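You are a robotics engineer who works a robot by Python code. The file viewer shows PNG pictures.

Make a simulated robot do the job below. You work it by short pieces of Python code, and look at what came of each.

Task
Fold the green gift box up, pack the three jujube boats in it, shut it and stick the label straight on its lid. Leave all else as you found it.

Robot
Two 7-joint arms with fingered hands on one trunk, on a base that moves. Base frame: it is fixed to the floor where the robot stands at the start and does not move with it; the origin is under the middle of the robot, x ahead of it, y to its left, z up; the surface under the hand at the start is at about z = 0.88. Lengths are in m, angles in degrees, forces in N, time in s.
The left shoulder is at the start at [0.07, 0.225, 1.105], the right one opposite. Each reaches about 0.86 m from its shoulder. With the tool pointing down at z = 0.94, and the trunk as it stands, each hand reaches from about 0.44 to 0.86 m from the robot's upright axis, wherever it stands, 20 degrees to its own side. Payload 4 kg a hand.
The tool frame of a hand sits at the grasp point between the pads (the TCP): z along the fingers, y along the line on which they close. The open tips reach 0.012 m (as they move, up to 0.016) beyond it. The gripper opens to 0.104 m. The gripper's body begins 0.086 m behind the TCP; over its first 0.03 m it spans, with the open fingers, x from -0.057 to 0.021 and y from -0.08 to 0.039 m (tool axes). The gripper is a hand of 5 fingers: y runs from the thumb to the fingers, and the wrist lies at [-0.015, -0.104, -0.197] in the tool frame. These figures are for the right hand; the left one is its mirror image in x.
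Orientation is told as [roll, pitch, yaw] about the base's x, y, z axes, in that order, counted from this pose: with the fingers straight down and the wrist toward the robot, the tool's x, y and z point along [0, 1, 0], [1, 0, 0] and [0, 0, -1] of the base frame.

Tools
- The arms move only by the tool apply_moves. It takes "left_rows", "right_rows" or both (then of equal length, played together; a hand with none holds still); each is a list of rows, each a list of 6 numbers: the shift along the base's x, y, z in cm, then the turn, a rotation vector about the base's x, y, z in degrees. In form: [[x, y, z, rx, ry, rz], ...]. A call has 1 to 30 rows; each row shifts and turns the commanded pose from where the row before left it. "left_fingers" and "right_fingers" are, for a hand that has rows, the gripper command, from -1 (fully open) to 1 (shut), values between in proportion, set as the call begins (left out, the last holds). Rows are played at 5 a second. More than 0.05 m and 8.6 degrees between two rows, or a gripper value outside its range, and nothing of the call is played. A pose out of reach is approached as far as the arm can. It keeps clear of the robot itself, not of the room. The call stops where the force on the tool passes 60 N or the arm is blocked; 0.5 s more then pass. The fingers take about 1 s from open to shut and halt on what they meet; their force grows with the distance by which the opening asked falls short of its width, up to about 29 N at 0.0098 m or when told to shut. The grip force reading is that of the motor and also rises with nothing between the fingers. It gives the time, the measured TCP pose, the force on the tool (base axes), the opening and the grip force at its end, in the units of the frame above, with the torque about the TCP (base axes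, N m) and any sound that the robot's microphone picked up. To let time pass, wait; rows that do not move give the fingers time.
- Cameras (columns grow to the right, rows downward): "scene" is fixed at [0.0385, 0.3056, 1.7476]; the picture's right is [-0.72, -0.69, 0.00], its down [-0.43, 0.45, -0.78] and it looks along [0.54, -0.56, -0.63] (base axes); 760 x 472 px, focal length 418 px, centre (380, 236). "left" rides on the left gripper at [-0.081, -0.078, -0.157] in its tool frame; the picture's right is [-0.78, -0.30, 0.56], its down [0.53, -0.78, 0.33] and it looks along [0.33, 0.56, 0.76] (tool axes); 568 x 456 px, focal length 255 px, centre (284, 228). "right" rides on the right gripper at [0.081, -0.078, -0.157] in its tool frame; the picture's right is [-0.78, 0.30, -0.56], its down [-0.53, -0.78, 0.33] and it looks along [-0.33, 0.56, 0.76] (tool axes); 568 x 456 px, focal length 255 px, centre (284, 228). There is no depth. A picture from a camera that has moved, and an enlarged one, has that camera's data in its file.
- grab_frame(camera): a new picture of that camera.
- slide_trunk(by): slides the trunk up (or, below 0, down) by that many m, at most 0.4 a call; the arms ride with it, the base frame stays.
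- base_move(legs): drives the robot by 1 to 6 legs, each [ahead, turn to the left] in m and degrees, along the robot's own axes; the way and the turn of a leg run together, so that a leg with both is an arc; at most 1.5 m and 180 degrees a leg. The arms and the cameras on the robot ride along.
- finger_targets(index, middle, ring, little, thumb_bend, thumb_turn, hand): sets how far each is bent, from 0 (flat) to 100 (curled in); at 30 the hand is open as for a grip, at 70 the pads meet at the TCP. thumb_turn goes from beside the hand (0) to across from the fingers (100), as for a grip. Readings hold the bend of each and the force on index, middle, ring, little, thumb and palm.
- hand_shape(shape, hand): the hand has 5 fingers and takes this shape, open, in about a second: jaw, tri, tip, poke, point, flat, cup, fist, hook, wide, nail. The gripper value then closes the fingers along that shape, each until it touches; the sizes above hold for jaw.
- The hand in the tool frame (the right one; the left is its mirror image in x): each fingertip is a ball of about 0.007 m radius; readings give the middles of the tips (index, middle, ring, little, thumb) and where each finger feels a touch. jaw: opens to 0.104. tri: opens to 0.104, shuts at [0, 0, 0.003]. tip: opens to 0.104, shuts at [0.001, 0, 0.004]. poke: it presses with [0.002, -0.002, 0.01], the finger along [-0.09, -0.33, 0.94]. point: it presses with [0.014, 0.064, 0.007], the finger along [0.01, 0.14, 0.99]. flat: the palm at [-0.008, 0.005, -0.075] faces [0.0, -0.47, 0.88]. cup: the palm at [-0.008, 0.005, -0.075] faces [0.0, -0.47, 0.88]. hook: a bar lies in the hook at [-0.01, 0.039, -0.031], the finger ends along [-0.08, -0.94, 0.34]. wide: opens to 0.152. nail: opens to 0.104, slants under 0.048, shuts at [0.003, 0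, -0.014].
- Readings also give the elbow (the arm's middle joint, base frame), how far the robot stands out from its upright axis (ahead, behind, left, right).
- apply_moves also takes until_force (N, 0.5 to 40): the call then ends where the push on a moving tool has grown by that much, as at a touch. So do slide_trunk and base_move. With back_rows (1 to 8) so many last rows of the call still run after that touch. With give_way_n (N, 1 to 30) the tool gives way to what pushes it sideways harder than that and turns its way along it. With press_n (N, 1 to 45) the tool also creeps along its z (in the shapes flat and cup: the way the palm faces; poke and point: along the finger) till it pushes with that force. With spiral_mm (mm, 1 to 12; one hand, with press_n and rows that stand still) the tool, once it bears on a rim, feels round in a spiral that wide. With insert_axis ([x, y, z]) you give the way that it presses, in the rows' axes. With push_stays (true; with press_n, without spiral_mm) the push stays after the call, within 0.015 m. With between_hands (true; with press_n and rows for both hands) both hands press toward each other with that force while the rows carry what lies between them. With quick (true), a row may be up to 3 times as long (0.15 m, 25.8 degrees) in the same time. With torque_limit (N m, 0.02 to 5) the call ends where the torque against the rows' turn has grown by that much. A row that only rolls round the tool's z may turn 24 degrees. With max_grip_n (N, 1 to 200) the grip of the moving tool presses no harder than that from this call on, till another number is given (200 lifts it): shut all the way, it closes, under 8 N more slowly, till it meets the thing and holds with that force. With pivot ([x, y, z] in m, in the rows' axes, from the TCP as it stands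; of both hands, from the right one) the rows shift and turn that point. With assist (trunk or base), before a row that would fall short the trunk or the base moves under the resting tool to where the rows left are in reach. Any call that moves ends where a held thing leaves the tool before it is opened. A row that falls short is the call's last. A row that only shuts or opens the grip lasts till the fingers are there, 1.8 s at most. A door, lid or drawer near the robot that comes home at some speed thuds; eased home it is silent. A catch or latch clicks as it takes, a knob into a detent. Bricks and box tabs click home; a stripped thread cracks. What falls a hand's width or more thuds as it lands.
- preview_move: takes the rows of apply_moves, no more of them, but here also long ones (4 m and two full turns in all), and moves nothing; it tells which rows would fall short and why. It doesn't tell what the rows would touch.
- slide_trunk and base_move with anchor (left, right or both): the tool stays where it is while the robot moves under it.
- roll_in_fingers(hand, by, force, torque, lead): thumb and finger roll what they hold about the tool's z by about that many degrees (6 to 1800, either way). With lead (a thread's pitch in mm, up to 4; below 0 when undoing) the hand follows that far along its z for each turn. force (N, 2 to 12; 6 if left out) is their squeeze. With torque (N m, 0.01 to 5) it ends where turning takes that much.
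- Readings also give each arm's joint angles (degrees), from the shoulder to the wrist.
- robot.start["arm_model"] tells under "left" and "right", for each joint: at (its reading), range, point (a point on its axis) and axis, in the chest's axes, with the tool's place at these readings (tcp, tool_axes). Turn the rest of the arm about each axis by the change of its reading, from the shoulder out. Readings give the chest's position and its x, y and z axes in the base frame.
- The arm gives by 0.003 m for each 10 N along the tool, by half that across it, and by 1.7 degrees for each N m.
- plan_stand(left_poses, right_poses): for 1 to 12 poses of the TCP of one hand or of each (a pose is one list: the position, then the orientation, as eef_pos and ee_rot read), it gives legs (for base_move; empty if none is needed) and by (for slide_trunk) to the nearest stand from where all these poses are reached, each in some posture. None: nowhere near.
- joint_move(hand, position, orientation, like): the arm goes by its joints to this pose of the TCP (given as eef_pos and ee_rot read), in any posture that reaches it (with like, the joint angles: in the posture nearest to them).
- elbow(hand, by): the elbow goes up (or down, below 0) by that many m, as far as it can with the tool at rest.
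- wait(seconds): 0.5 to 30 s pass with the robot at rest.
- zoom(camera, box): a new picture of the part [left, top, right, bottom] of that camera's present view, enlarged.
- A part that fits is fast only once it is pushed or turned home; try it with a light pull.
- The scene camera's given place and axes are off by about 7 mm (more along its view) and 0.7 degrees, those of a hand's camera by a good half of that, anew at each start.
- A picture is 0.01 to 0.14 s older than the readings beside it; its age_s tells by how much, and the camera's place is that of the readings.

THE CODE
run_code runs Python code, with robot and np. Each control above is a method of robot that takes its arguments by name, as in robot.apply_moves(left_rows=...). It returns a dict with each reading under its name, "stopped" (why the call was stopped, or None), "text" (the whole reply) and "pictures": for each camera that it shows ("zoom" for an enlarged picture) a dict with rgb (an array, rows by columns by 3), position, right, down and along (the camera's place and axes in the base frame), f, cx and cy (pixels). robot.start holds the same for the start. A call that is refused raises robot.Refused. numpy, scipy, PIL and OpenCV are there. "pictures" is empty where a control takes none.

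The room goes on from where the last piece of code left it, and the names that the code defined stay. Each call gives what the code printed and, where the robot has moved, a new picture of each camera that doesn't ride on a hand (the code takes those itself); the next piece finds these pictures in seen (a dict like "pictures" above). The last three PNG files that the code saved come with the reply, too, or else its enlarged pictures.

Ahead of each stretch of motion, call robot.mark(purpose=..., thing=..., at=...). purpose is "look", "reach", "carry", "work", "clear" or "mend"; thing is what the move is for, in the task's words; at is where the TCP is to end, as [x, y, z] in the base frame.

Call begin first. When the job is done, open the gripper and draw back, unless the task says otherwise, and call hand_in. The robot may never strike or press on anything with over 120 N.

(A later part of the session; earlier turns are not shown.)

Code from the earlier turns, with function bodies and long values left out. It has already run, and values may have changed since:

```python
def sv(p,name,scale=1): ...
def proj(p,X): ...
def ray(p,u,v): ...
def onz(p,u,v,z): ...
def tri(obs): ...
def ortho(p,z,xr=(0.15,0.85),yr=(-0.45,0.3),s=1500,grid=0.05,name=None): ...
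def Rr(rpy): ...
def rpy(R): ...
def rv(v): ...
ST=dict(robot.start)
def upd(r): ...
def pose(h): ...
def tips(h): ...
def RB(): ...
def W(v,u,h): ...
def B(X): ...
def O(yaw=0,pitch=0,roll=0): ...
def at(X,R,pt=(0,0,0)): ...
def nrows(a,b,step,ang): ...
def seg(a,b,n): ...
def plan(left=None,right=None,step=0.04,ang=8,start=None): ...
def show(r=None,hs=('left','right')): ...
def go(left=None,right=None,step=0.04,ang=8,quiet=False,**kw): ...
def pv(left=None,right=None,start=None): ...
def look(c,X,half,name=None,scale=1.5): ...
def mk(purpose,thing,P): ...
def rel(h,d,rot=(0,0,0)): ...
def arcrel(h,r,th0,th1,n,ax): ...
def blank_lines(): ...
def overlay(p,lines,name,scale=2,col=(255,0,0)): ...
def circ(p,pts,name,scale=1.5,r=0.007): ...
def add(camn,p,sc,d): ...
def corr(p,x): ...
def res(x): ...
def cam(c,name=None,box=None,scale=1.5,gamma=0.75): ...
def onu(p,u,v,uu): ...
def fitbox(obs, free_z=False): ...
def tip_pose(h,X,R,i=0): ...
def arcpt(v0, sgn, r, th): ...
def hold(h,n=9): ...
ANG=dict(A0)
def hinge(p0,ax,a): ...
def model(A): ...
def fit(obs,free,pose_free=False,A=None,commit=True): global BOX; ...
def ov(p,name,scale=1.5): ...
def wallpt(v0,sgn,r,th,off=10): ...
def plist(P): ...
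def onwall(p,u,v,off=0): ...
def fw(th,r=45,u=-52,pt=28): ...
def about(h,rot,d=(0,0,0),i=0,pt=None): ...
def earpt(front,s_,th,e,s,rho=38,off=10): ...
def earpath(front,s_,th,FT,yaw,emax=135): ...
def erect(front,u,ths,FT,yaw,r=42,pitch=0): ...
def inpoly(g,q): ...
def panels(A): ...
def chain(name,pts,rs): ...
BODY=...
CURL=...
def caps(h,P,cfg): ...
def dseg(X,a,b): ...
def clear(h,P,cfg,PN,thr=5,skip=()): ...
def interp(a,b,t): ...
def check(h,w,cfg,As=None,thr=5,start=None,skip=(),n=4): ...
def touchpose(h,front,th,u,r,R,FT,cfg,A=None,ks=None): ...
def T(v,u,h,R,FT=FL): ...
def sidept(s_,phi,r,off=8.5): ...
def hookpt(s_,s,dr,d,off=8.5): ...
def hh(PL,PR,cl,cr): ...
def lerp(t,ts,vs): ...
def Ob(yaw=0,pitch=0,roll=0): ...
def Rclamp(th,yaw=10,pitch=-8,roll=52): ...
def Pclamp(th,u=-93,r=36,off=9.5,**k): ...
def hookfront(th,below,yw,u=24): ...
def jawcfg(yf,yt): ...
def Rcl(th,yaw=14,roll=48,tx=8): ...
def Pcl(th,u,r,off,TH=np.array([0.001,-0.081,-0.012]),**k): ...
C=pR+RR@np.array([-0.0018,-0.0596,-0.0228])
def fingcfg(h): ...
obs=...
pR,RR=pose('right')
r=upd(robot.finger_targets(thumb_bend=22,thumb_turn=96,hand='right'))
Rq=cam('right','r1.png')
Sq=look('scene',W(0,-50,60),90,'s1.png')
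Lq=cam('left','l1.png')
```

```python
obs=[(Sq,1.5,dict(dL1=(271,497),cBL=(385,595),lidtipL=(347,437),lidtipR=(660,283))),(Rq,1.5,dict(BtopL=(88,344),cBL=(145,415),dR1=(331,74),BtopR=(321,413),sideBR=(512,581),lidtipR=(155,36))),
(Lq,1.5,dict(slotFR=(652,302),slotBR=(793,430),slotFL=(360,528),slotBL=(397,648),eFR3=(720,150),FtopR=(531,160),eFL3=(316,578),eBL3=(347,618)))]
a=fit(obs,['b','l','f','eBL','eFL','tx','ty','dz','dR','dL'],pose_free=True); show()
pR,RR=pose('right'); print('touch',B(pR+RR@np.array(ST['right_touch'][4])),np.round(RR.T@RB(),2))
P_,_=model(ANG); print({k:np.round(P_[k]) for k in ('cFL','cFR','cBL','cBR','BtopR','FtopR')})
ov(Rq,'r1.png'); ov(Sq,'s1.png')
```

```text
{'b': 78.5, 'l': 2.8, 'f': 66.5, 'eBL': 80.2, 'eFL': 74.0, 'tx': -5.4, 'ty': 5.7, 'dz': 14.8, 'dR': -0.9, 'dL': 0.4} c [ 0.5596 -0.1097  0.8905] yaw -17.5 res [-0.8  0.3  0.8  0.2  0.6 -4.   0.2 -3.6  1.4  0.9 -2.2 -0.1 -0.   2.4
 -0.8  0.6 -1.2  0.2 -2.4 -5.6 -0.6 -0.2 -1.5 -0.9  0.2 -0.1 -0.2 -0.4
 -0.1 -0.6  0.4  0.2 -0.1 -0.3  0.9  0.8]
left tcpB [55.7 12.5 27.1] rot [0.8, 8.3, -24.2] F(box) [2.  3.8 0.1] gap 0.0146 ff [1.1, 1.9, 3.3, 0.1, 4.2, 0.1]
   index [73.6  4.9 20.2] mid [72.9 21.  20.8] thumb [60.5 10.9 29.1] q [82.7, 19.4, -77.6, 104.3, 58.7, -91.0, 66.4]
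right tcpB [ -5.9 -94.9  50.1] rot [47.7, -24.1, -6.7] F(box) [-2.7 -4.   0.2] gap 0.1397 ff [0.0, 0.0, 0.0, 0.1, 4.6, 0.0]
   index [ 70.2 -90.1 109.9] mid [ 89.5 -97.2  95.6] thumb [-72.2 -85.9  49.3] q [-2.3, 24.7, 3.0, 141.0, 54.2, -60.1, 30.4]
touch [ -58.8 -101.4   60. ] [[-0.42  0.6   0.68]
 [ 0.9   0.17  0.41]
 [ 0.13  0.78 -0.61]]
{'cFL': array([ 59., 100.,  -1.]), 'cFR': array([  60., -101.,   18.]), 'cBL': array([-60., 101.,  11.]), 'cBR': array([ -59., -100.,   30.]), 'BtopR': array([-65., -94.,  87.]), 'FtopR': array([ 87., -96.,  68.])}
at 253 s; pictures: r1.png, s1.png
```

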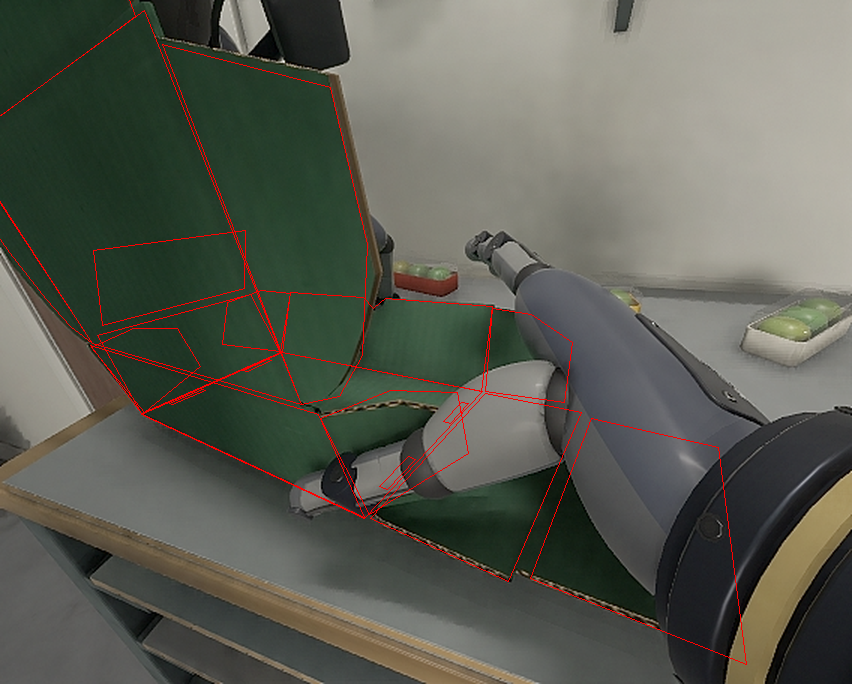

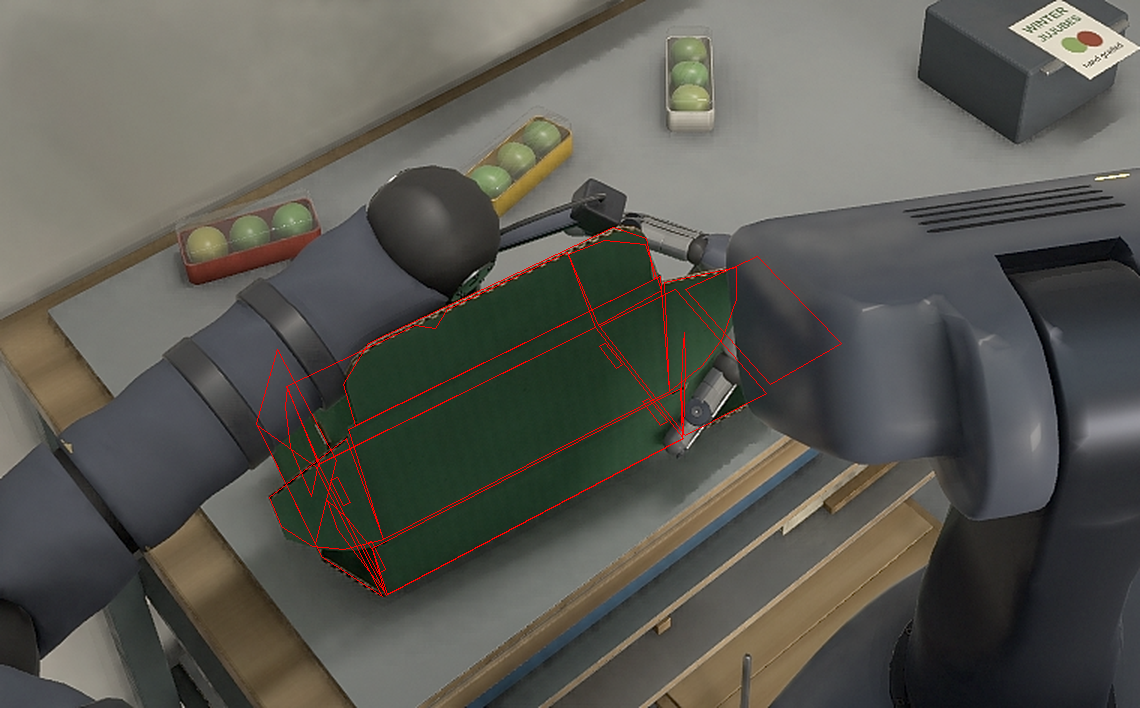

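```python
C=pR+RR@np.array(ST['right_touch'][4])
def fingcfg(h,curl=('ring','little')):
    t=np.array(ST[h+'_fingertips'])*1000*(np.array([-1,1,1]) if h=='left' else 1); out=list(BODY)+[c for c in CURL if c[0] in curl]
    for n,mc,tp in zip(('index','mid','ring','little'),((13,36,-81),(-7,37,-80),(-25,33,-85),(-44,26,-90)),t[:4]):
        if n in curl: continue
        mc=np.array(mc,float); d=tp-mc; L=np.linalg.norm(d); nrm=np.array([0,d[2],-d[1]]); nrm/=np.linalg.norm(nrm); Lf={'index':85,'mid':93,'ring':92,'little':76}[n]; bow=np.sqrt(max(Lf**2-L**2,0))*0.42
        out+=chain(n,[mc,mc+0.5*d+bow*nrm,mc+0.8*d+0.6*bow*nrm,tp],[9.5,8.5,7])
    s=np.array([t[4,0],0,0])
    return out+[(n,a+s*fa,b+s*fb,r_) for (n,a,b,r_),fa,fb in zip([c for c in jawcfg(60,abs(t[4,1])) if c[0]=='thumb'],(0,.45,.75),(.45,.75,1))]
cf=fingcfg('right')
A=dict(ANG,tx=0,ty=0,dz=0,eBR=45,f=72,b=82)
for rot in ([-8,0,0],[-8,4,0],[-8,7,0]):
    P=about('right',rot,[-1,0,-29],pt=C)
    print(rot,[(n,np.round(b)) for n,a,b,r_ in caps('right',P,cf) if r_ in(7,7.5)],clear('right',P,cf,panels(A),6))
```

```text
[-8, 0, 0] [('ring', array([ -14., -160.,   48.])), ('little', array([  -9., -170.,   43.])), ('index', array([ 69., -83.,  79.])), ('mid', array([ 88., -92.,  66.])), ('thumb', array([-73., -85.,  16.]))] {'thumb-eBR': -4.0, 'thumb-back': -3.8}
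[-8, 4, 0] [('ring', array([ -13., -160.,   45.])), ('little', array([  -9., -170.,   39.])), ('index', array([ 72., -84.,  70.])), ('mid', array([ 91., -93.,  55.])), ('thumb', array([-74., -85.,  17.]))] {'mid-front': 0.5, 'mid-eFR': 1.3, 'thumb-eBR': -3.9, 'thumb-back': -3.9}
[-8, 7, 0] [('ring', array([ -13., -160.,   42.])), ('little', array([  -9., -171.,   37.])), ('index', array([ 74., -84.,  63.])), ('mid', array([ 92., -94.,  47.])), ('thumb', array([-74., -85.,  18.]))] {'index-front': 0.9, 'mid-front': -3.2, 'mid-eFR': -4.6, 'thumb-eBR': -4.0, 'thumb-back': -4.0}
at 253 s; pictures: none, as the robot has not moved
```

```python
P=about('right',[-8,3,3],[3,0,-29],pt=C)
mk('mend','green gift box: back wall',P)
r=go(right=[P],step=0.005,ang=2,quiet=True); show(r); print(ST.get('right_touch'),ST['right_fingertips'])
Rq=cam('right','r1.png'); Sq=look('scene',W(0,-50,60),90,'s1.png'); Lq=cam('left','l1.png')
```

```text
stopped: None t 255.2
  > right joints allow a turn about the tool's z of: [60.0, -220.0]
left tcpB [57.2 13.2 26.4] rot [0.8, 8.4, -24.2] F(box) [ 1.6  3.  -1.1] gap 0.0145 ff [1.0, 1.6, 1.7, 0.1, 2.4, 0.1]
   index [75.2  5.6 19.5] mid [73.5 21.4 20.4] thumb [62.4 10.5 28.1] q [82.6, 19.3, -77.7, 104.3, 58.6, -91.0, 66.5]
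right tcpB [ -3.3 -94.4  17. ] rot [40.1, -20.0, -1.1] F(box) [-2.  -2.5  0.7] gap 0.1396 ff [0.0, 1.9, 0.1, 0.1, 4.1, 0.0]
   index [ 74.7 -78.   72.2] mid [ 92.7 -86.   56.1] thumb [-72.7 -83.2  27.9] q [0.4, 27.8, -1.2, 138.3, 52.8, -64.2, 29.0]
[None, [-0.0123, 0.0953, -0.0164], None, None, [0.0349, -0.044, -0.0212]] [[0.0111, 0.0935, -0.0229], [-0.0117, 0.1021, -0.0156], [-0.0245, -0.0095, -0.0624], [-0.0364, -0.0105, -0.0674], [0.0438, -0.0559, -0.0049]]
at 255 s; pictures: scene, r1.png, s1.png, l1.png
```

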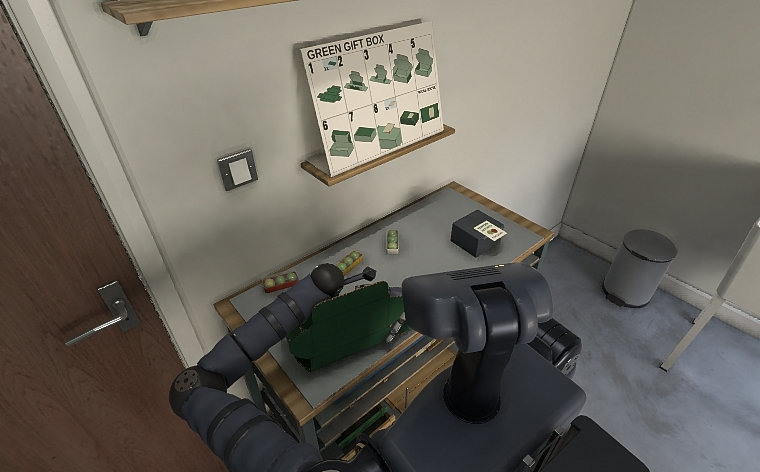

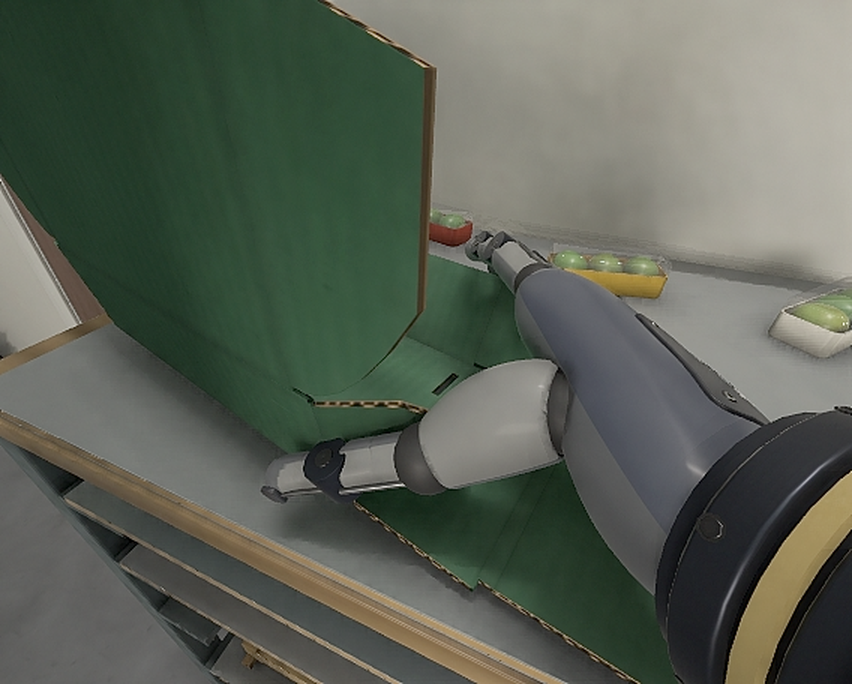

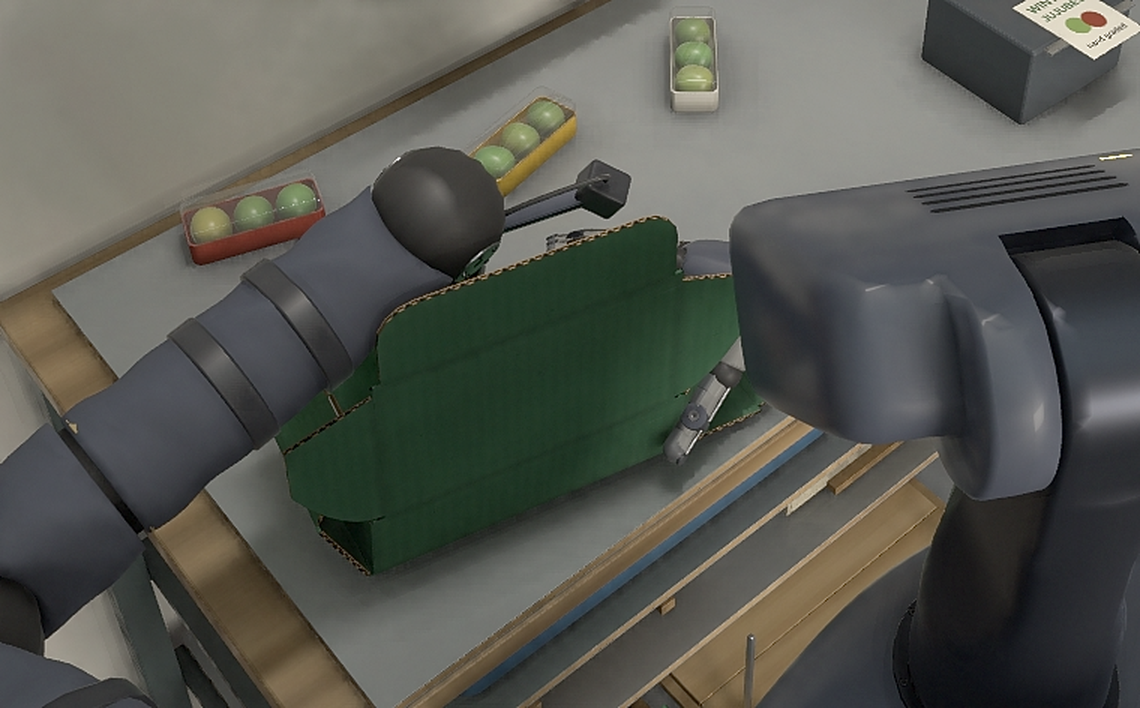

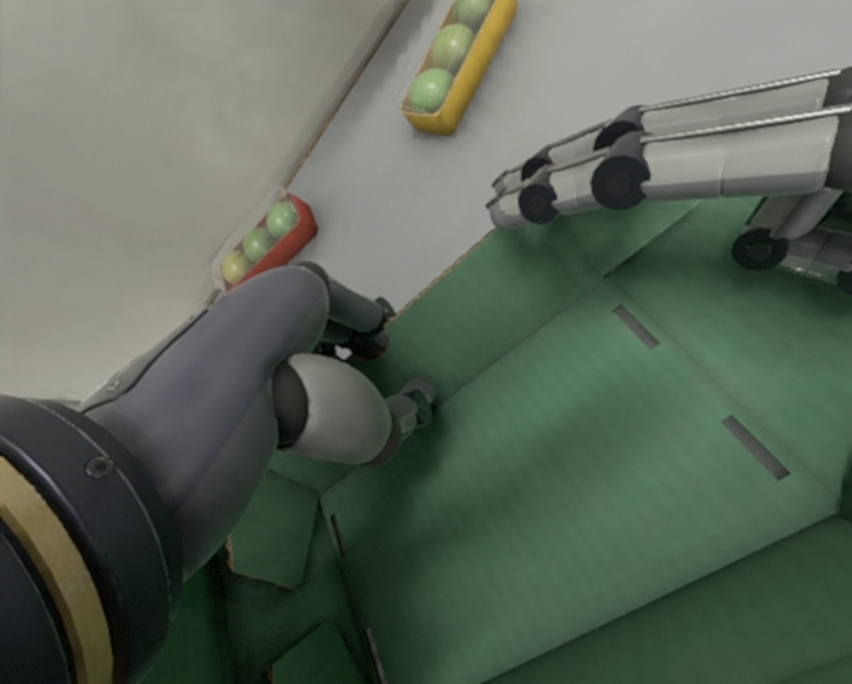

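```python
ANG.update(tx=0,ty=0,dz=0,dL=0,dR=0)
obs=[(Sq,1.5,dict(dL1=(286,455),cBL=(372,575),lidtipL=(372,396),lidtipR=(682,281))),(Rq,1.5,dict(BtopL=(56,243),cBL=(115,325),dR1=(430,67),BtopR=(313,404),sideBR=(475,589),slotFR=(445,383))),
(Lq,1.5,dict(slotFR=(636,326),slotBR=(756,447),slotFL=(338,535),slotBL=(375,655),eFL3=(296,589),eBL3=(329,622)))]
a=fit(obs,['b','l','f','eBL','eFL','tx','ty','dz'],pose_free=True); show()
pR,RR=pose('right'); print('touch',[B(pR+RR@np.array(t)) for t in ST['right_touch'] if t],np.round(RR.T@RB(),2),ST['right_bend'])
P_,_=model(ANG); print({k:np.round(P_[k]) for k in ('cFL','cFR','cBL','cBR','BtopR','FtopR')})
ov(Lq,'l1.png')
```

```text
{'b': 80.2, 'l': 3.4, 'f': 71.7, 'eBL': 83.1, 'eFL': 71.1, 'tx': 1.6, 'ty': 2.8, 'dz': 9.8} c [ 0.5641 -0.1021  0.8905] yaw -17.9 res [-0.6  1.5  0.4 -0.6 -0.5 -0.4  1.2 -3.4  0.6 -0.1 -0.4 -0.5 -1.7  1.4
 -0.6 -0.  -0.5 -0.1  1.1  0.3  0.2 -0.5 -0.5 -1.   0.1 -0.2 -0.2  0.5
  0.  -0.   0.9  1.3]
left tcpB [55.3  5.  26.4] rot [0.8, 8.4, -24.2] F(box) [ 1.5  3.  -1.1] gap 0.0145 ff [1.0, 1.6, 1.7, 0.1, 2.4, 0.1]
   index [73.2 -2.4 19.5] mid [71.4 13.3 20.4] thumb [60.4  2.4 28.1] q [82.6, 19.3, -77.7, 104.3, 58.6, -91.0, 66.5]
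right tcpB [  -4.3 -103.1   17. ] rot [40.1, -20.0, -1.1] F(box) [-2.  -2.5  0.7] gap 0.1396 ff [0.0, 1.9, 0.1, 0.1, 4.1, 0.0]
   index [ 73.5 -86.1  72.2] mid [ 91.5 -93.9  56.1] thumb [-73.9 -92.4  27.9] q [0.4, 27.8, -1.2, 138.3, 52.8, -64.2, 29.0]
touch [array([ 85.6, -96.7,  54. ]), array([ -60.4, -106.4,   38.3])] [[-0.43  0.67  0.61]
 [ 0.9   0.27  0.34]
 [ 0.06  0.69 -0.72]] [2.0, 3.0, 100.0, 100.0, 33.0, 75.0]
{'cFL': array([ 59., 101.,  10.]), 'cFR': array([  59., -101.,    4.]), 'cBL': array([-59., 101.,  16.]), 'cBR': array([ -59., -101.,   10.]), 'BtopR': array([ -66., -102.,   66.]), 'FtopR': array([  80., -102.,   57.])}
at 255 s; pictures: l1.png
```

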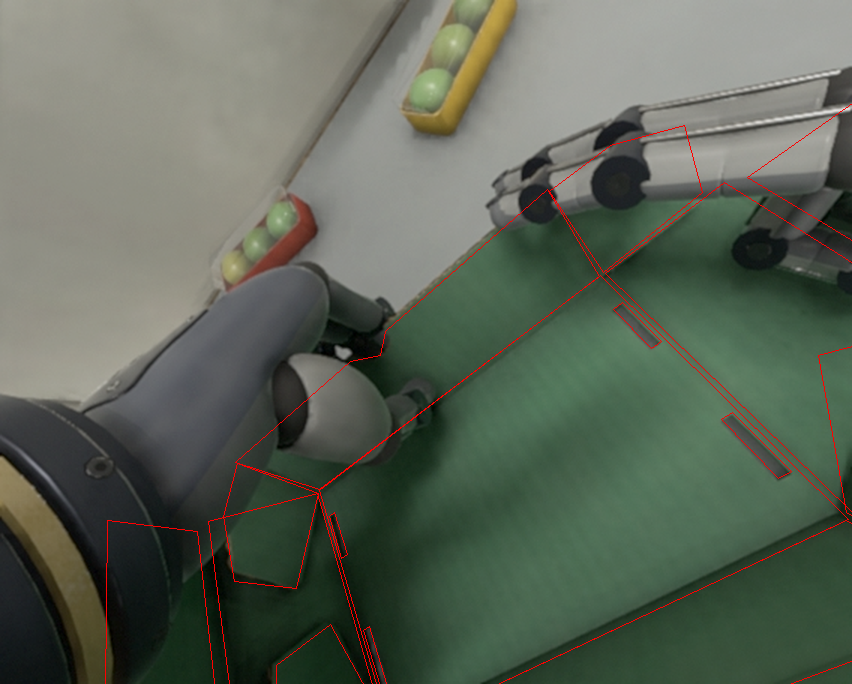

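```python
C=pR+RR@np.array(ST['right_touch'][4])
P=about('right',[0,-1.5,7],[1,0,0],pt=C)
mk('work','green gift box: front wall',P)
r=go(right=[P],step=0.005,ang=2,quiet=True); show(r,['right'])
r=upd(robot.finger_targets(index=8,middle=12,hand='right')); show(r); print(ST['right_fingertips'],ST['right_bend'])
pR,RR=pose('right'); print('touch',[B(pR+RR@np.array(t)) for t in ST['right_touch'] if t])
Rq=cam('right','r1.png'); Sq=look('scene',W(0,-50,60),90,'s1.png'); Lq=cam('left','l1.png')
```

```text
stopped: stopped in row 4 (right hand): the held thing left the tool; the commanded pose is now the measured one t 256.9
  > right joints allow a turn about the tool's z of: [120.0, -210.0]
  > stopped in row 4 (right hand): the held thing left the tool; the commanded pose is now the measured one
right tcpB [ -4.8 -95.7  18.3] rot [39.5, -21.2, 5.4] F(box) [-1.9 -1.8 -1.1] gap 0.1406 ff [0.0, 0.3, 0.0, 0.0, 2.8, 0.0]
   index [ 69.5 -70.2  75.2] mid [ 89.5 -75.3  62.9] thumb [-83.1 -85.   48.5] q [2.8, 29.9, -2.3, 134.9, 60.4, -62.7, 22.7]
stopped: None t 258.2
left tcpB [54.2  4.  25.1] rot [0.7, 8.3, -24.5] F(box) [-2.3  1.5 -1.4] gap 0.0146 ff [0.8, 0.7, 0.9, 0.0, 4.2, 0.0]
   index [69.6 -3.7 19.4] mid [70.3 13.3 18.7] thumb [56.9  1.6 26.9] q [82.5, 19.3, -77.7, 104.4, 58.6, -90.8, 66.4]
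right tcpB [ -1.9 -97.3  20.1] rot [39.5, -22.0, 4.6] F(box) [ 2.2 -1.   2.7] gap 0.1371 ff [0.1, 7.3, 0.0, 0.0, 3.1, 0.0]
   index [ 67.8 -70.6  70.4] mid [ 79.9 -75.9  52.9] thumb [-82.8 -85.4  63.3] q [2.6, 29.7, -2.0, 135.1, 59.9, -62.1, 22.6]
[[0.0103, 0.088, -0.0157], [-0.0096, 0.09, -0.0066], [-0.0245, -0.0095, -0.0624], [-0.0364, -0.0105, -0.0674], [0.0746, -0.0489, -0.0245]] [7.0, 11.0, 100.0, 100.0, 33.0, 55.0]
touch [array([ 74.8, -77.5,  51.5]), array([-66.9, -98.6,  65.8])]
at 258 s; pictures: scene, r1.png, s1.png, l1.png
```

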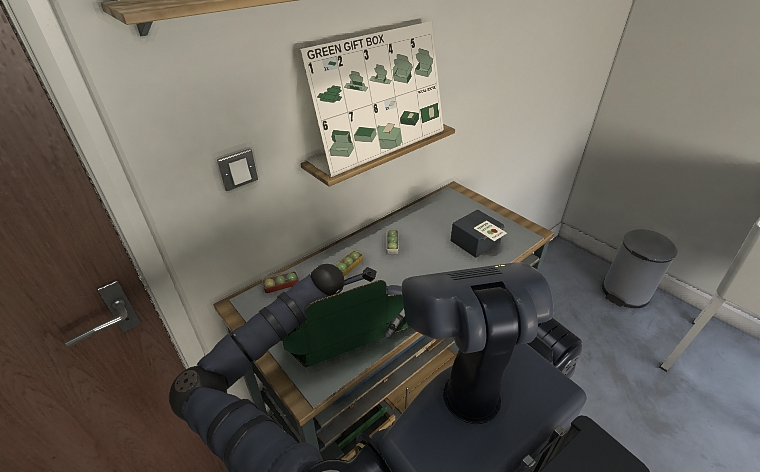

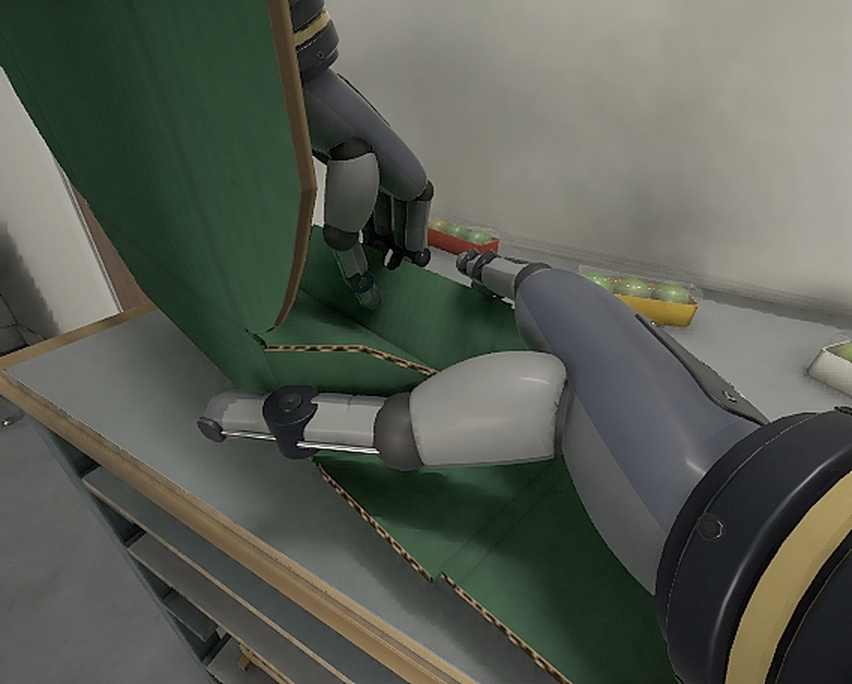

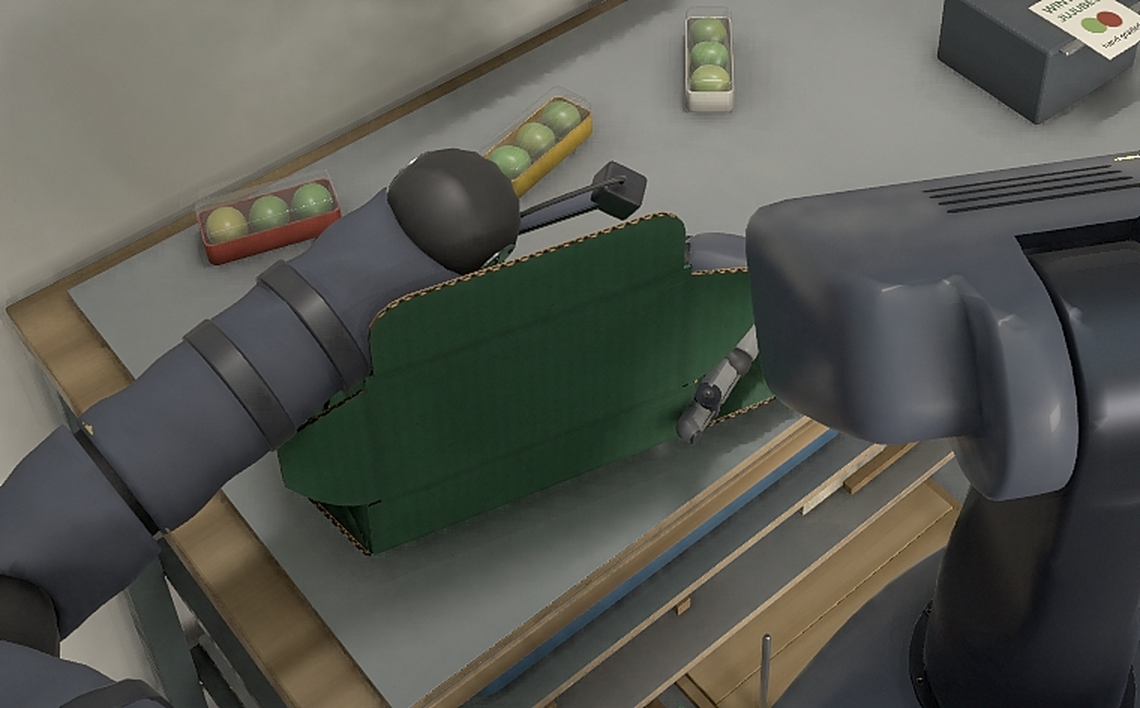

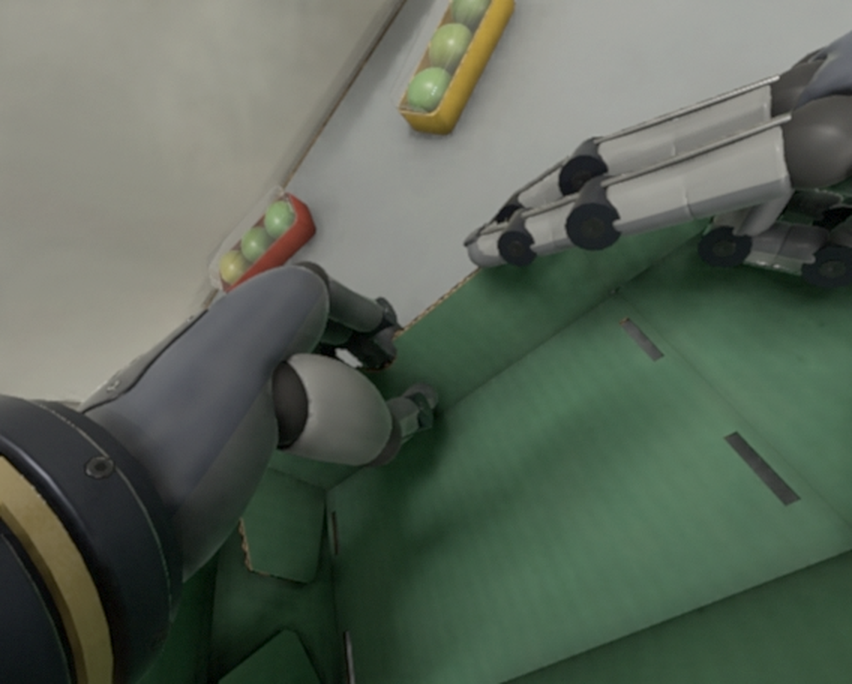

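```python
obs=[(Sq,1.5,dict(dL1=(279,450),cBL=(370,555),lidtipL=(364,390),lidtipR=(692,273))),(Rq,1.5,dict(BtopR=(266,347),sideBR=(436,583),cBR=(314,457))),
(Lq,1.5,dict(slotFR=(641,339),slotBR=(762,468),slotFL=(334,533),slotBL=(350,662),eFL3=(313,583),eBL3=(288,630)))]
a=fit(obs,['b','f','eBL','eFL','tx','ty','dz'],pose_free=True); show()
pR,RR=pose('right'); TT=[pR+RR@np.array(t) for t in ST['right_touch'] if t]; print('touch',[B(t) for t in TT],np.round(RR.T@RB(),2),ST['right_bend'])
P_,_=model(ANG); print({k:np.round(P_[k]) for k in ('cFL','cFR','cBL','cBR','BtopR','FtopR')})
ov(Lq,'l1.png'); ov(Rq,'r1.png')
P=about('right',[0,-12,0],pt=TT[0]); r=pv(right=[P])
print([(n,np.round(b),r_) for n,a,b,r_ in caps('right',P,fingcfg('right')) if b[2]<45])
```

```text
{'b': 63.3, 'f': 87.5, 'eBL': 84.5, 'eFL': 76.9, 'tx': 0.3, 'ty': 16.6, 'dz': 16.0} c [ 0.5623 -0.0974  0.8905] yaw -20.5 res [-0.9 -0.1  1.4  0.3  1.  -0.1  1.4 -0.9 -3.6 -0.4 -1.6 -0.8 -2.5  1.2
 -0.4 -0.8 -1.3 -1.9  1.4 -0.3 -0.9 -0.8 -0.  -0.   0.6  0.9]
left tcpB [57.3  2.7 25.1] rot [0.7, 8.3, -24.5] F(box) [-2.3  1.4 -1.4] gap 0.0146 ff [0.8, 0.7, 0.9, 0.0, 4.2, 0.0]
   index [73.  -4.4 19.4] mid [73.  12.7 18.7] thumb [60.2  0.4 26.9] q [82.5, 19.3, -77.7, 104.4, 58.6, -90.8, 66.4]
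right tcpB [   5.8 -101.    20.1] rot [39.5, -22.0, 4.6] F(box) [ 2.2 -0.9  2.7] gap 0.1371 ff [0.1, 7.3, 0.0, 0.0, 3.1, 0.0]
   index [ 74.2 -71.2  70.4] mid [ 86.6 -76.   52.9] thumb [-75.6 -92.7  63.3] q [2.6, 29.7, -2.0, 135.1, 59.9, -62.1, 22.6]
touch [array([ 81.6, -77.8,  51.5]), array([ -59.1, -105.2,   65.8])] [[-0.54  0.6   0.59]
 [ 0.84  0.39  0.37]
 [-0.01  0.7  -0.72]] [7.0, 11.0, 100.0, 100.0, 33.0, 55.0]
{'cFL': array([ 57., 101.,  -1.]), 'cFR': array([  57., -101.,   -1.]), 'cBL': array([-57., 101.,  33.]), 'cBR': array([ -57., -101.,   33.]), 'BtopR': array([ -67., -101.,   89.]), 'FtopR': array([  75., -101.,   52.])}
every row is in reach
right fingertips at the last pose, as now bent (base frame): [[0.603, -0.186, 0.955], [0.616, -0.196, 0.94], [0.517, -0.254, 0.921], [0.52, -0.265, 0.919], [0.458, -0.156, 0.92]]
[('ring', array([  38., -142.,   38.]), 9.5), ('ring', array([  20., -152.,   26.]), 9), ('ring', array([  14., -165.,   33.]), 7), ('little', array([  43., -161.,   37.]), 9.5), ('little', array([  28., -164.,   25.]), 9), ('little', array([  21., -174.,   29.]), 7), ('thumb', array([ -46., -131.,   34.]), 14), ('thumb', array([ -62., -100.,   20.]), 9.5), ('thumb', array([-71., -74.,  11.]), 7.5)]
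at 258 s; pictures: scene, l1.png, r1.png
```

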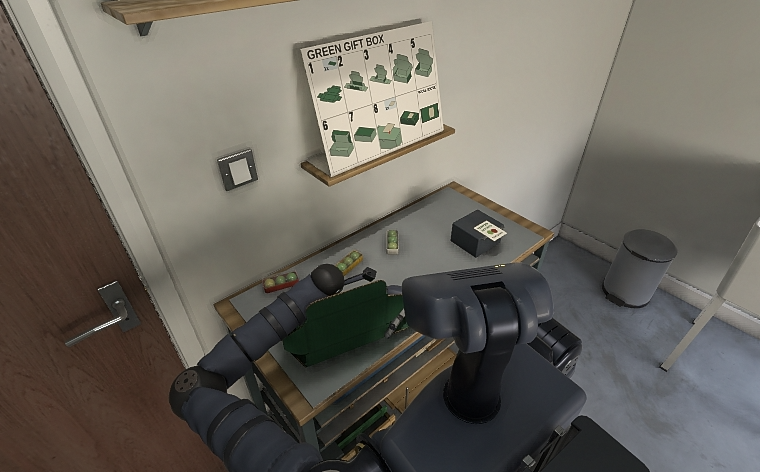

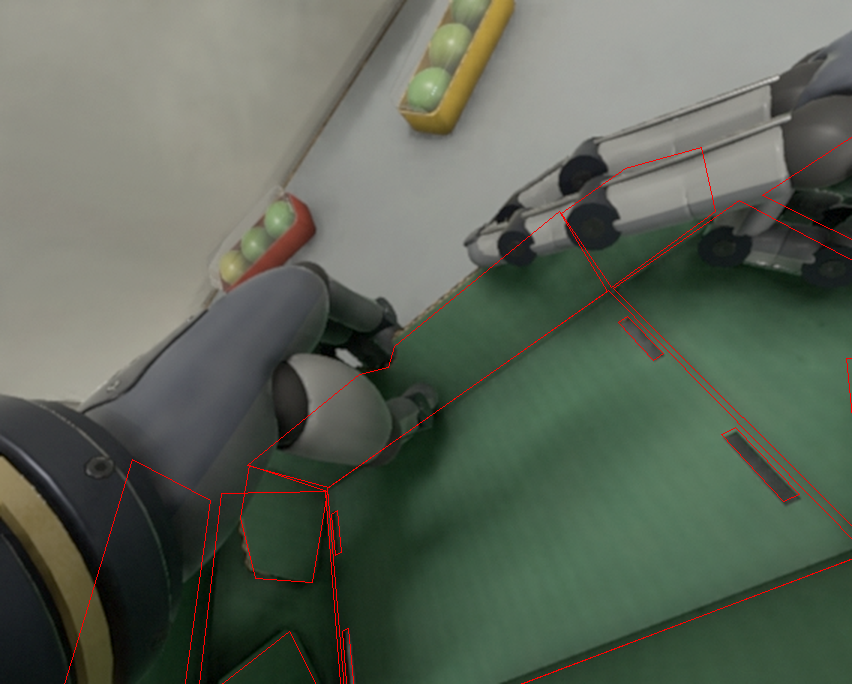

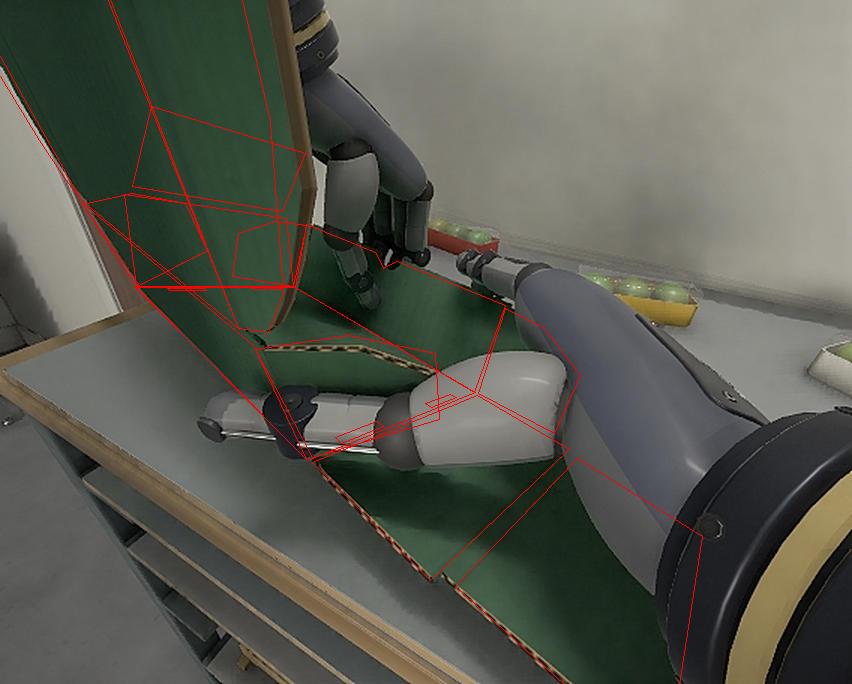

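```python
P=about('right',[0,-13,0],[0,0,0],pt=TT[0])
mk('mend','green gift box: back wall',P)
r=go(right=[P],step=0.004,ang=1.5,quiet=True); show(r); print(ST['right_fingertips'],ST['right_bend'])
pR,RR=pose('right'); print('touch',[B(pR+RR@np.array(t)) for t in ST['right_touch'] if t])
Rq=cam('right','r1.png'); Sq=look('scene',W(0,-50,60),90,'s1.png'); Lq=cam('left','l1.png')
```

```text
stopped: None t 260.4
  > right joints allow a turn about the tool's z of: [80.0, -210.0]
left tcpB [57.6  4.3 26.1] rot [0.7, 8.3, -24.4] F(box) [-0.8  2.2 -1.6] gap 0.013 ff [0.5, 1.9, 1.9, 0.1, 4.3, 0.1]
   index [73.3 -2.7 20.4] mid [73.2 14.3 19.7] thumb [60.8  1.9 27.2] q [82.6, 19.4, -77.7, 104.3, 58.6, -90.8, 66.3]
right tcpB [  13.1 -100.3    3.1] rot [33.1, -32.9, 7.7] F(box) [ 2.8 -2.6  3.8] gap 0.1376 ff [0.0, 6.3, 0.0, 0.0, 1.7, 0.1]
   index [ 69.2 -70.2  66.7] mid [ 84.1 -74.3  52.9] thumb [-80.8 -89.2  45. ] q [-4.0, 28.9, -2.7, 134.0, 58.5, -49.6, 7.5]
[[0.0103, 0.088, -0.0157], [-0.0083, 0.0899, -0.0068], [-0.0245, -0.0095, -0.0624], [-0.0364, -0.0105, -0.0674], [0.0875, -0.0423, -0.0352]] [7.0, 11.0, 100.0, 100.0, 33.0, 42.0]
touch [array([ 76.4, -81.4,  53.7]), array([ -62.1, -102.3,   45.7])]
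at 261 s; pictures: scene, r1.png, s1.png, l1.png
```

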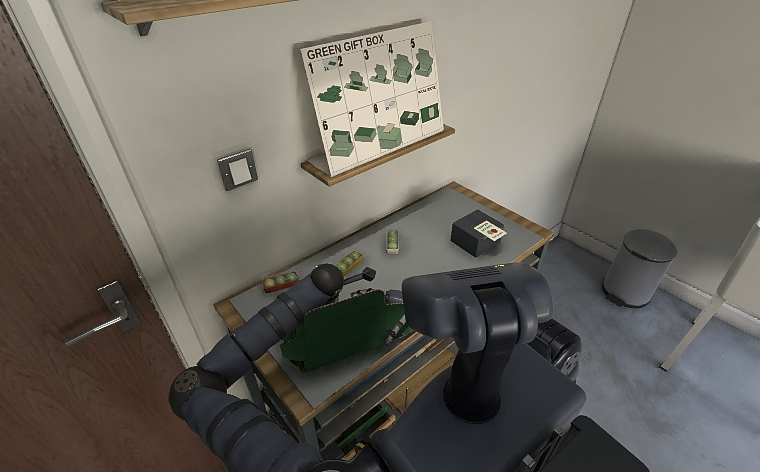

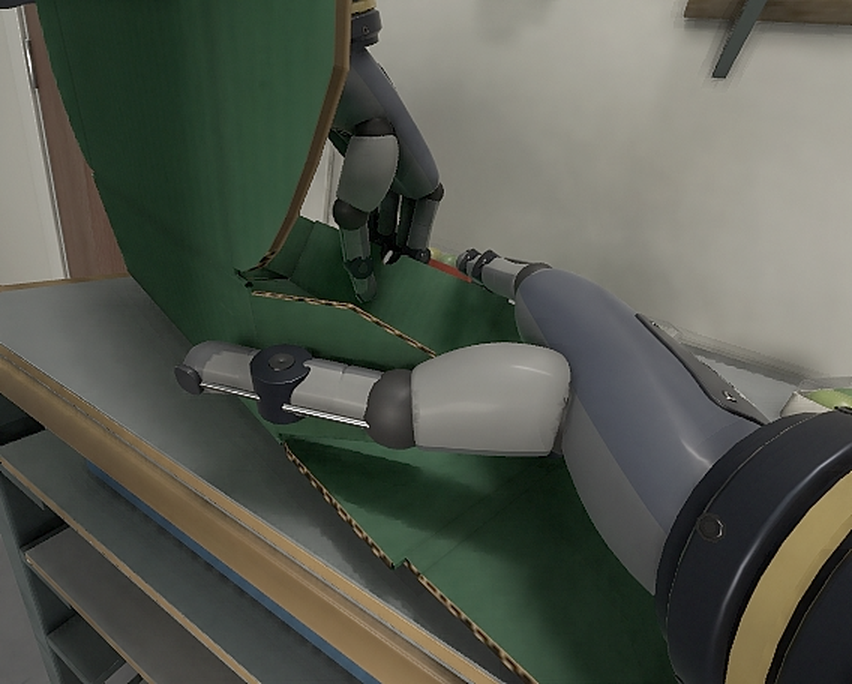

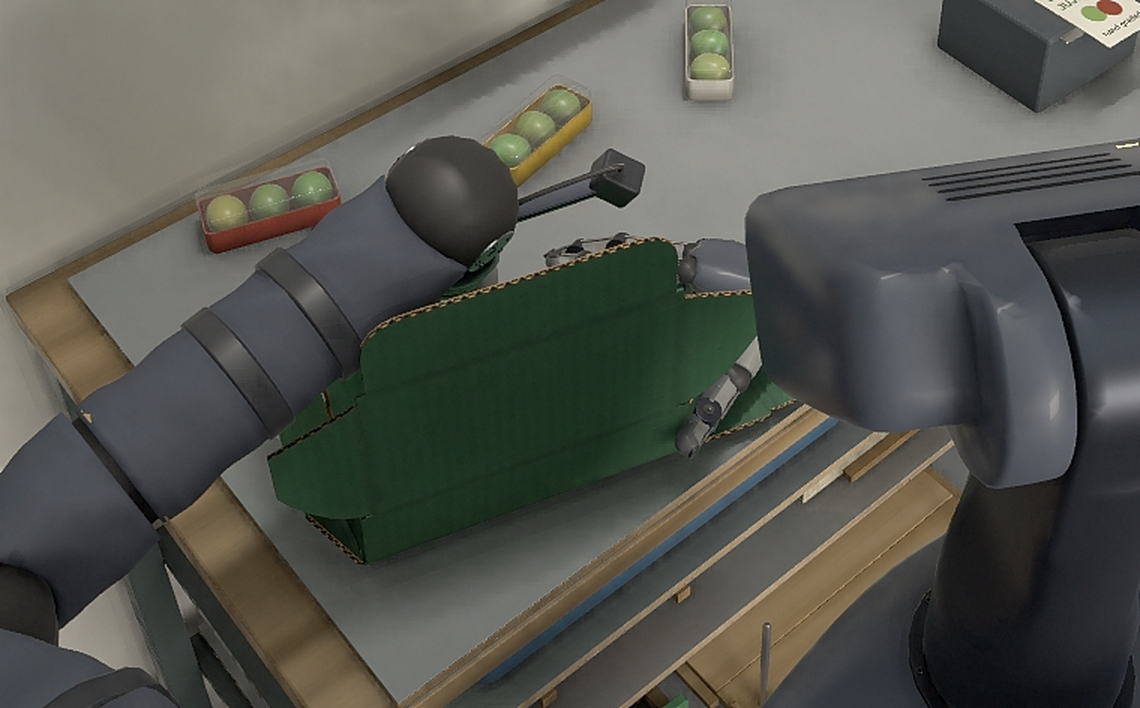

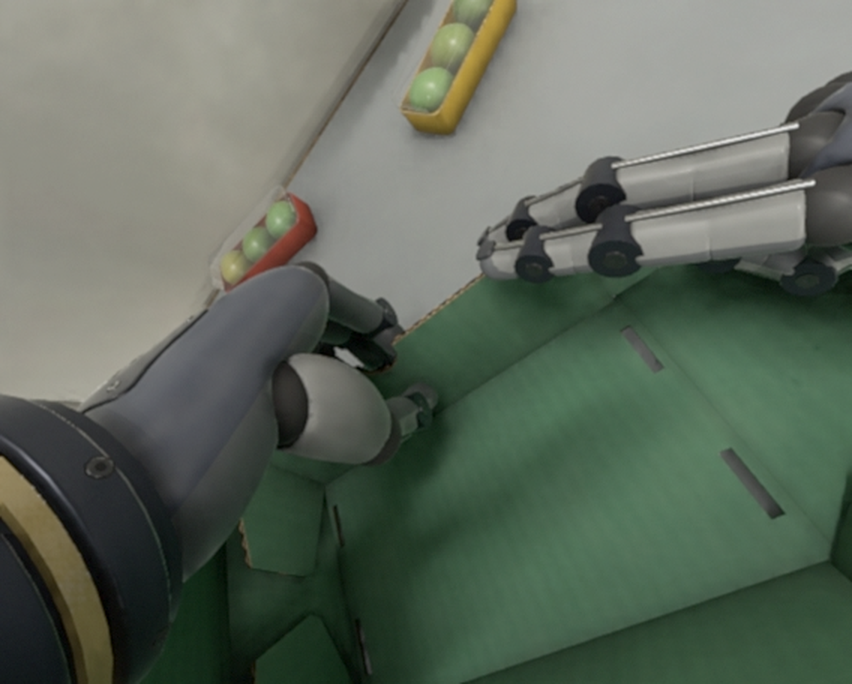

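```python
ANG.update(ty=5,dz=5,f=75,b=72)
obs=[(Sq,1.5,dict(dL1=(268,457),cBL=(364,563),lidtipL=(357,404),lidtipR=(686,296))),(Rq,1.5,dict(BtopR=(251,291),sideBR=(394,569),cBR=(282,440),BtopL=(92,172),cBL=(129,273))),
(Lq,1.5,dict(slotFR=(642,348),slotBR=(752,483),slotFL=(338,525),slotBL=(364,648),eFL3=(305,576),eBL3=(315,615),cBR=(831,561),cFL=(325,485)))]
a=fit(obs,['b','l','f','eBL','eFL','tx','ty','dz'],pose_free=True); show()
pR,RR=pose('right'); TT=[pR+RR@np.array(t) for t in ST['right_touch'] if t]; print('touch',[B(t) for t in TT],np.round(RR.T@RB(),2),ST['right_bend'])
P_,_=model(ANG); print({k:np.round(P_[k]) for k in ('cFL','cFR','cBL','cBR','BtopR','FtopR')})
print(clear('left',pose('left'),jawcfg(18,6),panels(ANG),30,('front','floor')))
ov(Lq,'l1.png'); ov(Rq,'r1.png')
```

```text
{'b': 74.7, 'l': 1.2, 'f': 82.1, 'eBL': 81.6, 'eFL': 68.9, 'tx': 0.4, 'ty': 6.9, 'dz': 6.4} c [ 0.5643 -0.0938  0.8905] yaw -22.3 res [ 0.4  1.6  0.9  1.1  0.1 -0.2  0.5 -2.  -0.1 -0.5 -1.1  0.5 -3.6  0.
  0.1  0.5 -5.2 -3.6 -1.5 -0.3 -2.2 -2.2  0.2  0.2 -1.2 -2.1  0.1 -0.8
  0.2  0.2  1.   0.4 -0.  -2.4]
left tcpB [56.9  2.  26.1] rot [0.7, 8.3, -24.4] F(box) [-0.9  2.2 -1.6] gap 0.013 ff [0.5, 1.9, 1.9, 0.1, 4.3, 0.1]
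   index [72.8 -4.6 20.4] mid [72.2 12.5 19.7] thumb [60.2 -0.3 27.2] q [82.6, 19.4, -77.7, 104.3, 58.6, -90.8, 66.3]
right tcpB [  15.6 -103.9    3.1] rot [33.1, -32.9, 7.7] F(box) [ 2.9 -2.5  3.8] gap 0.1376 ff [0.0, 6.3, 0.0, 0.0, 1.7, 0.1]
   index [ 70.8 -72.1  66.7] mid [ 85.8 -75.8  52.9] thumb [-78.5 -95.8  45. ] q [-4.0, 28.9, -2.7, 134.0, 58.5, -49.6, 7.5]
touch [array([ 78.3, -83.1,  53.7]), array([ -59.4, -108.3,   45.7])] [[-0.68  0.58  0.46]
 [ 0.73  0.42  0.54]
 [ 0.12  0.7  -0.7 ]] [7.0, 11.0, 100.0, 100.0, 33.0, 42.0]
{'cFL': array([ 59., 101.,  -0.]), 'cFR': array([  59., -101.,   -1.]), 'cBL': array([-59., 101.,  14.]), 'cBR': array([ -59., -101.,   13.]), 'BtopR': array([ -67., -101.,   69.]), 'FtopR': array([  73., -101.,   53.])}
{'wrist-tuck': 19.9, 'index-table': 15.5, 'mid-table': 15.7, 'ring-table': 19.9, 'thumb-table': 19.8}
at 261 s; pictures: l1.png, r1.png
```

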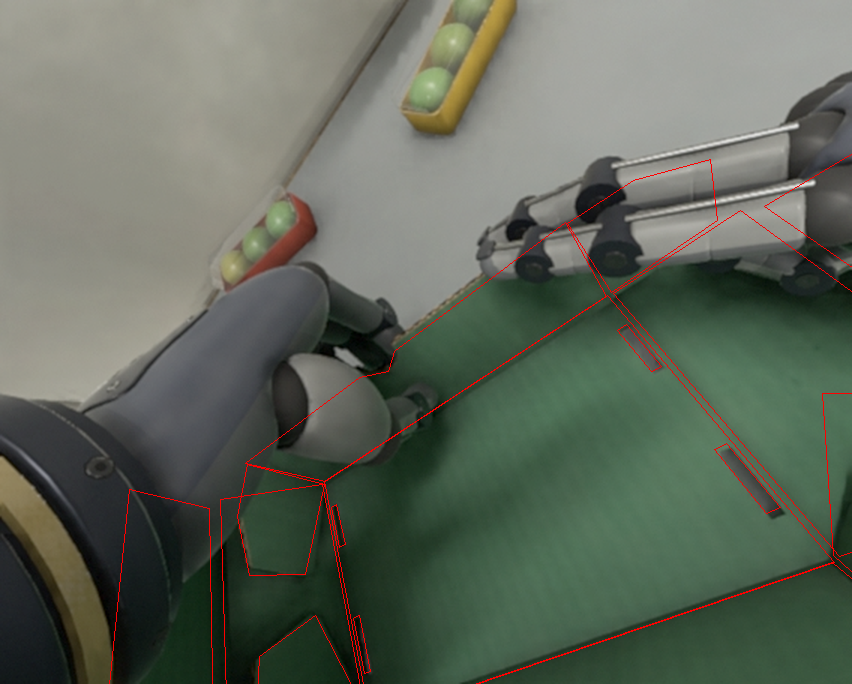

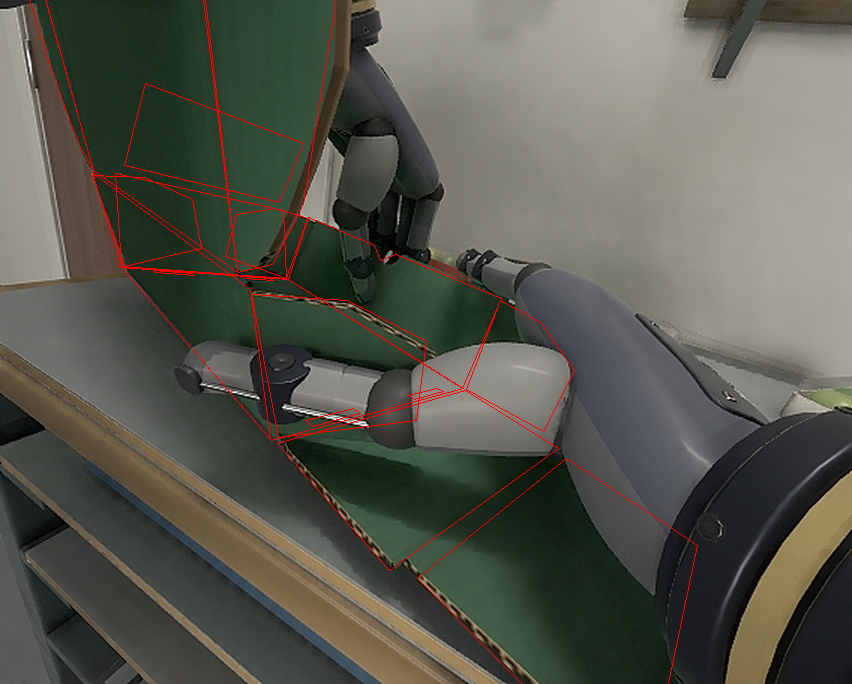

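```python
mk('work','green gift box: back wall',pose('right'))
r=upd(robot.finger_targets(thumb_bend=43,hand='right')); show(r); print(ST['right_fingertips'],ST['right_bend'])
pR,RR=pose('right'); print('touch',[B(pR+RR@np.array(t)) for t in ST['right_touch'] if t])
Rq=cam('right','r1.png'); Sq=look('scene',W(0,-50,60),90,'s1.png'); Lq=cam('left','l1.png')
```

```text
stopped: None t 261.8
left tcpB [57.3  1.6 26.4] rot [0.8, 8.4, -24.4] F(box) [-0.2  2.4 -1.6] gap 0.0131 ff [0.7, 1.9, 1.9, 0.1, 4.3, 0.1]
   index [73.7 -4.7 19.6] mid [72.6 12.1 20. ] thumb [60.7 -0.9 27.5] q [82.6, 19.4, -77.7, 104.3, 58.6, -90.8, 66.3]
right tcpB [  15.3 -103.     2. ] rot [32.9, -32.7, 8.1] F(box) [ 0.  -2.5  1.4] gap 0.1352 ff [0.0, 4.8, 0.1, 0.0, 3.5, 0.1]
   index [ 70.3 -70.6  65.4] mid [ 89.2 -74.8  51.7] thumb [-73.8 -95.4  34.7] q [-4.0, 29.1, -2.8, 134.0, 58.9, -49.6, 7.2]
[[0.0103, 0.088, -0.0157], [-0.0111, 0.0925, -0.0068], [-0.0245, -0.0095, -0.0624], [-0.0364, -0.0105, -0.0674], [0.0797, -0.0438, -0.0282]] [7.0, 10.0, 100.0, 100.0, 34.0, 53.0]
touch [array([ 81.4, -84.2,  53.8]), array([ -64. , -101. ,   36.8])]
at 262 s; pictures: scene, r1.png, s1.png, l1.png
```

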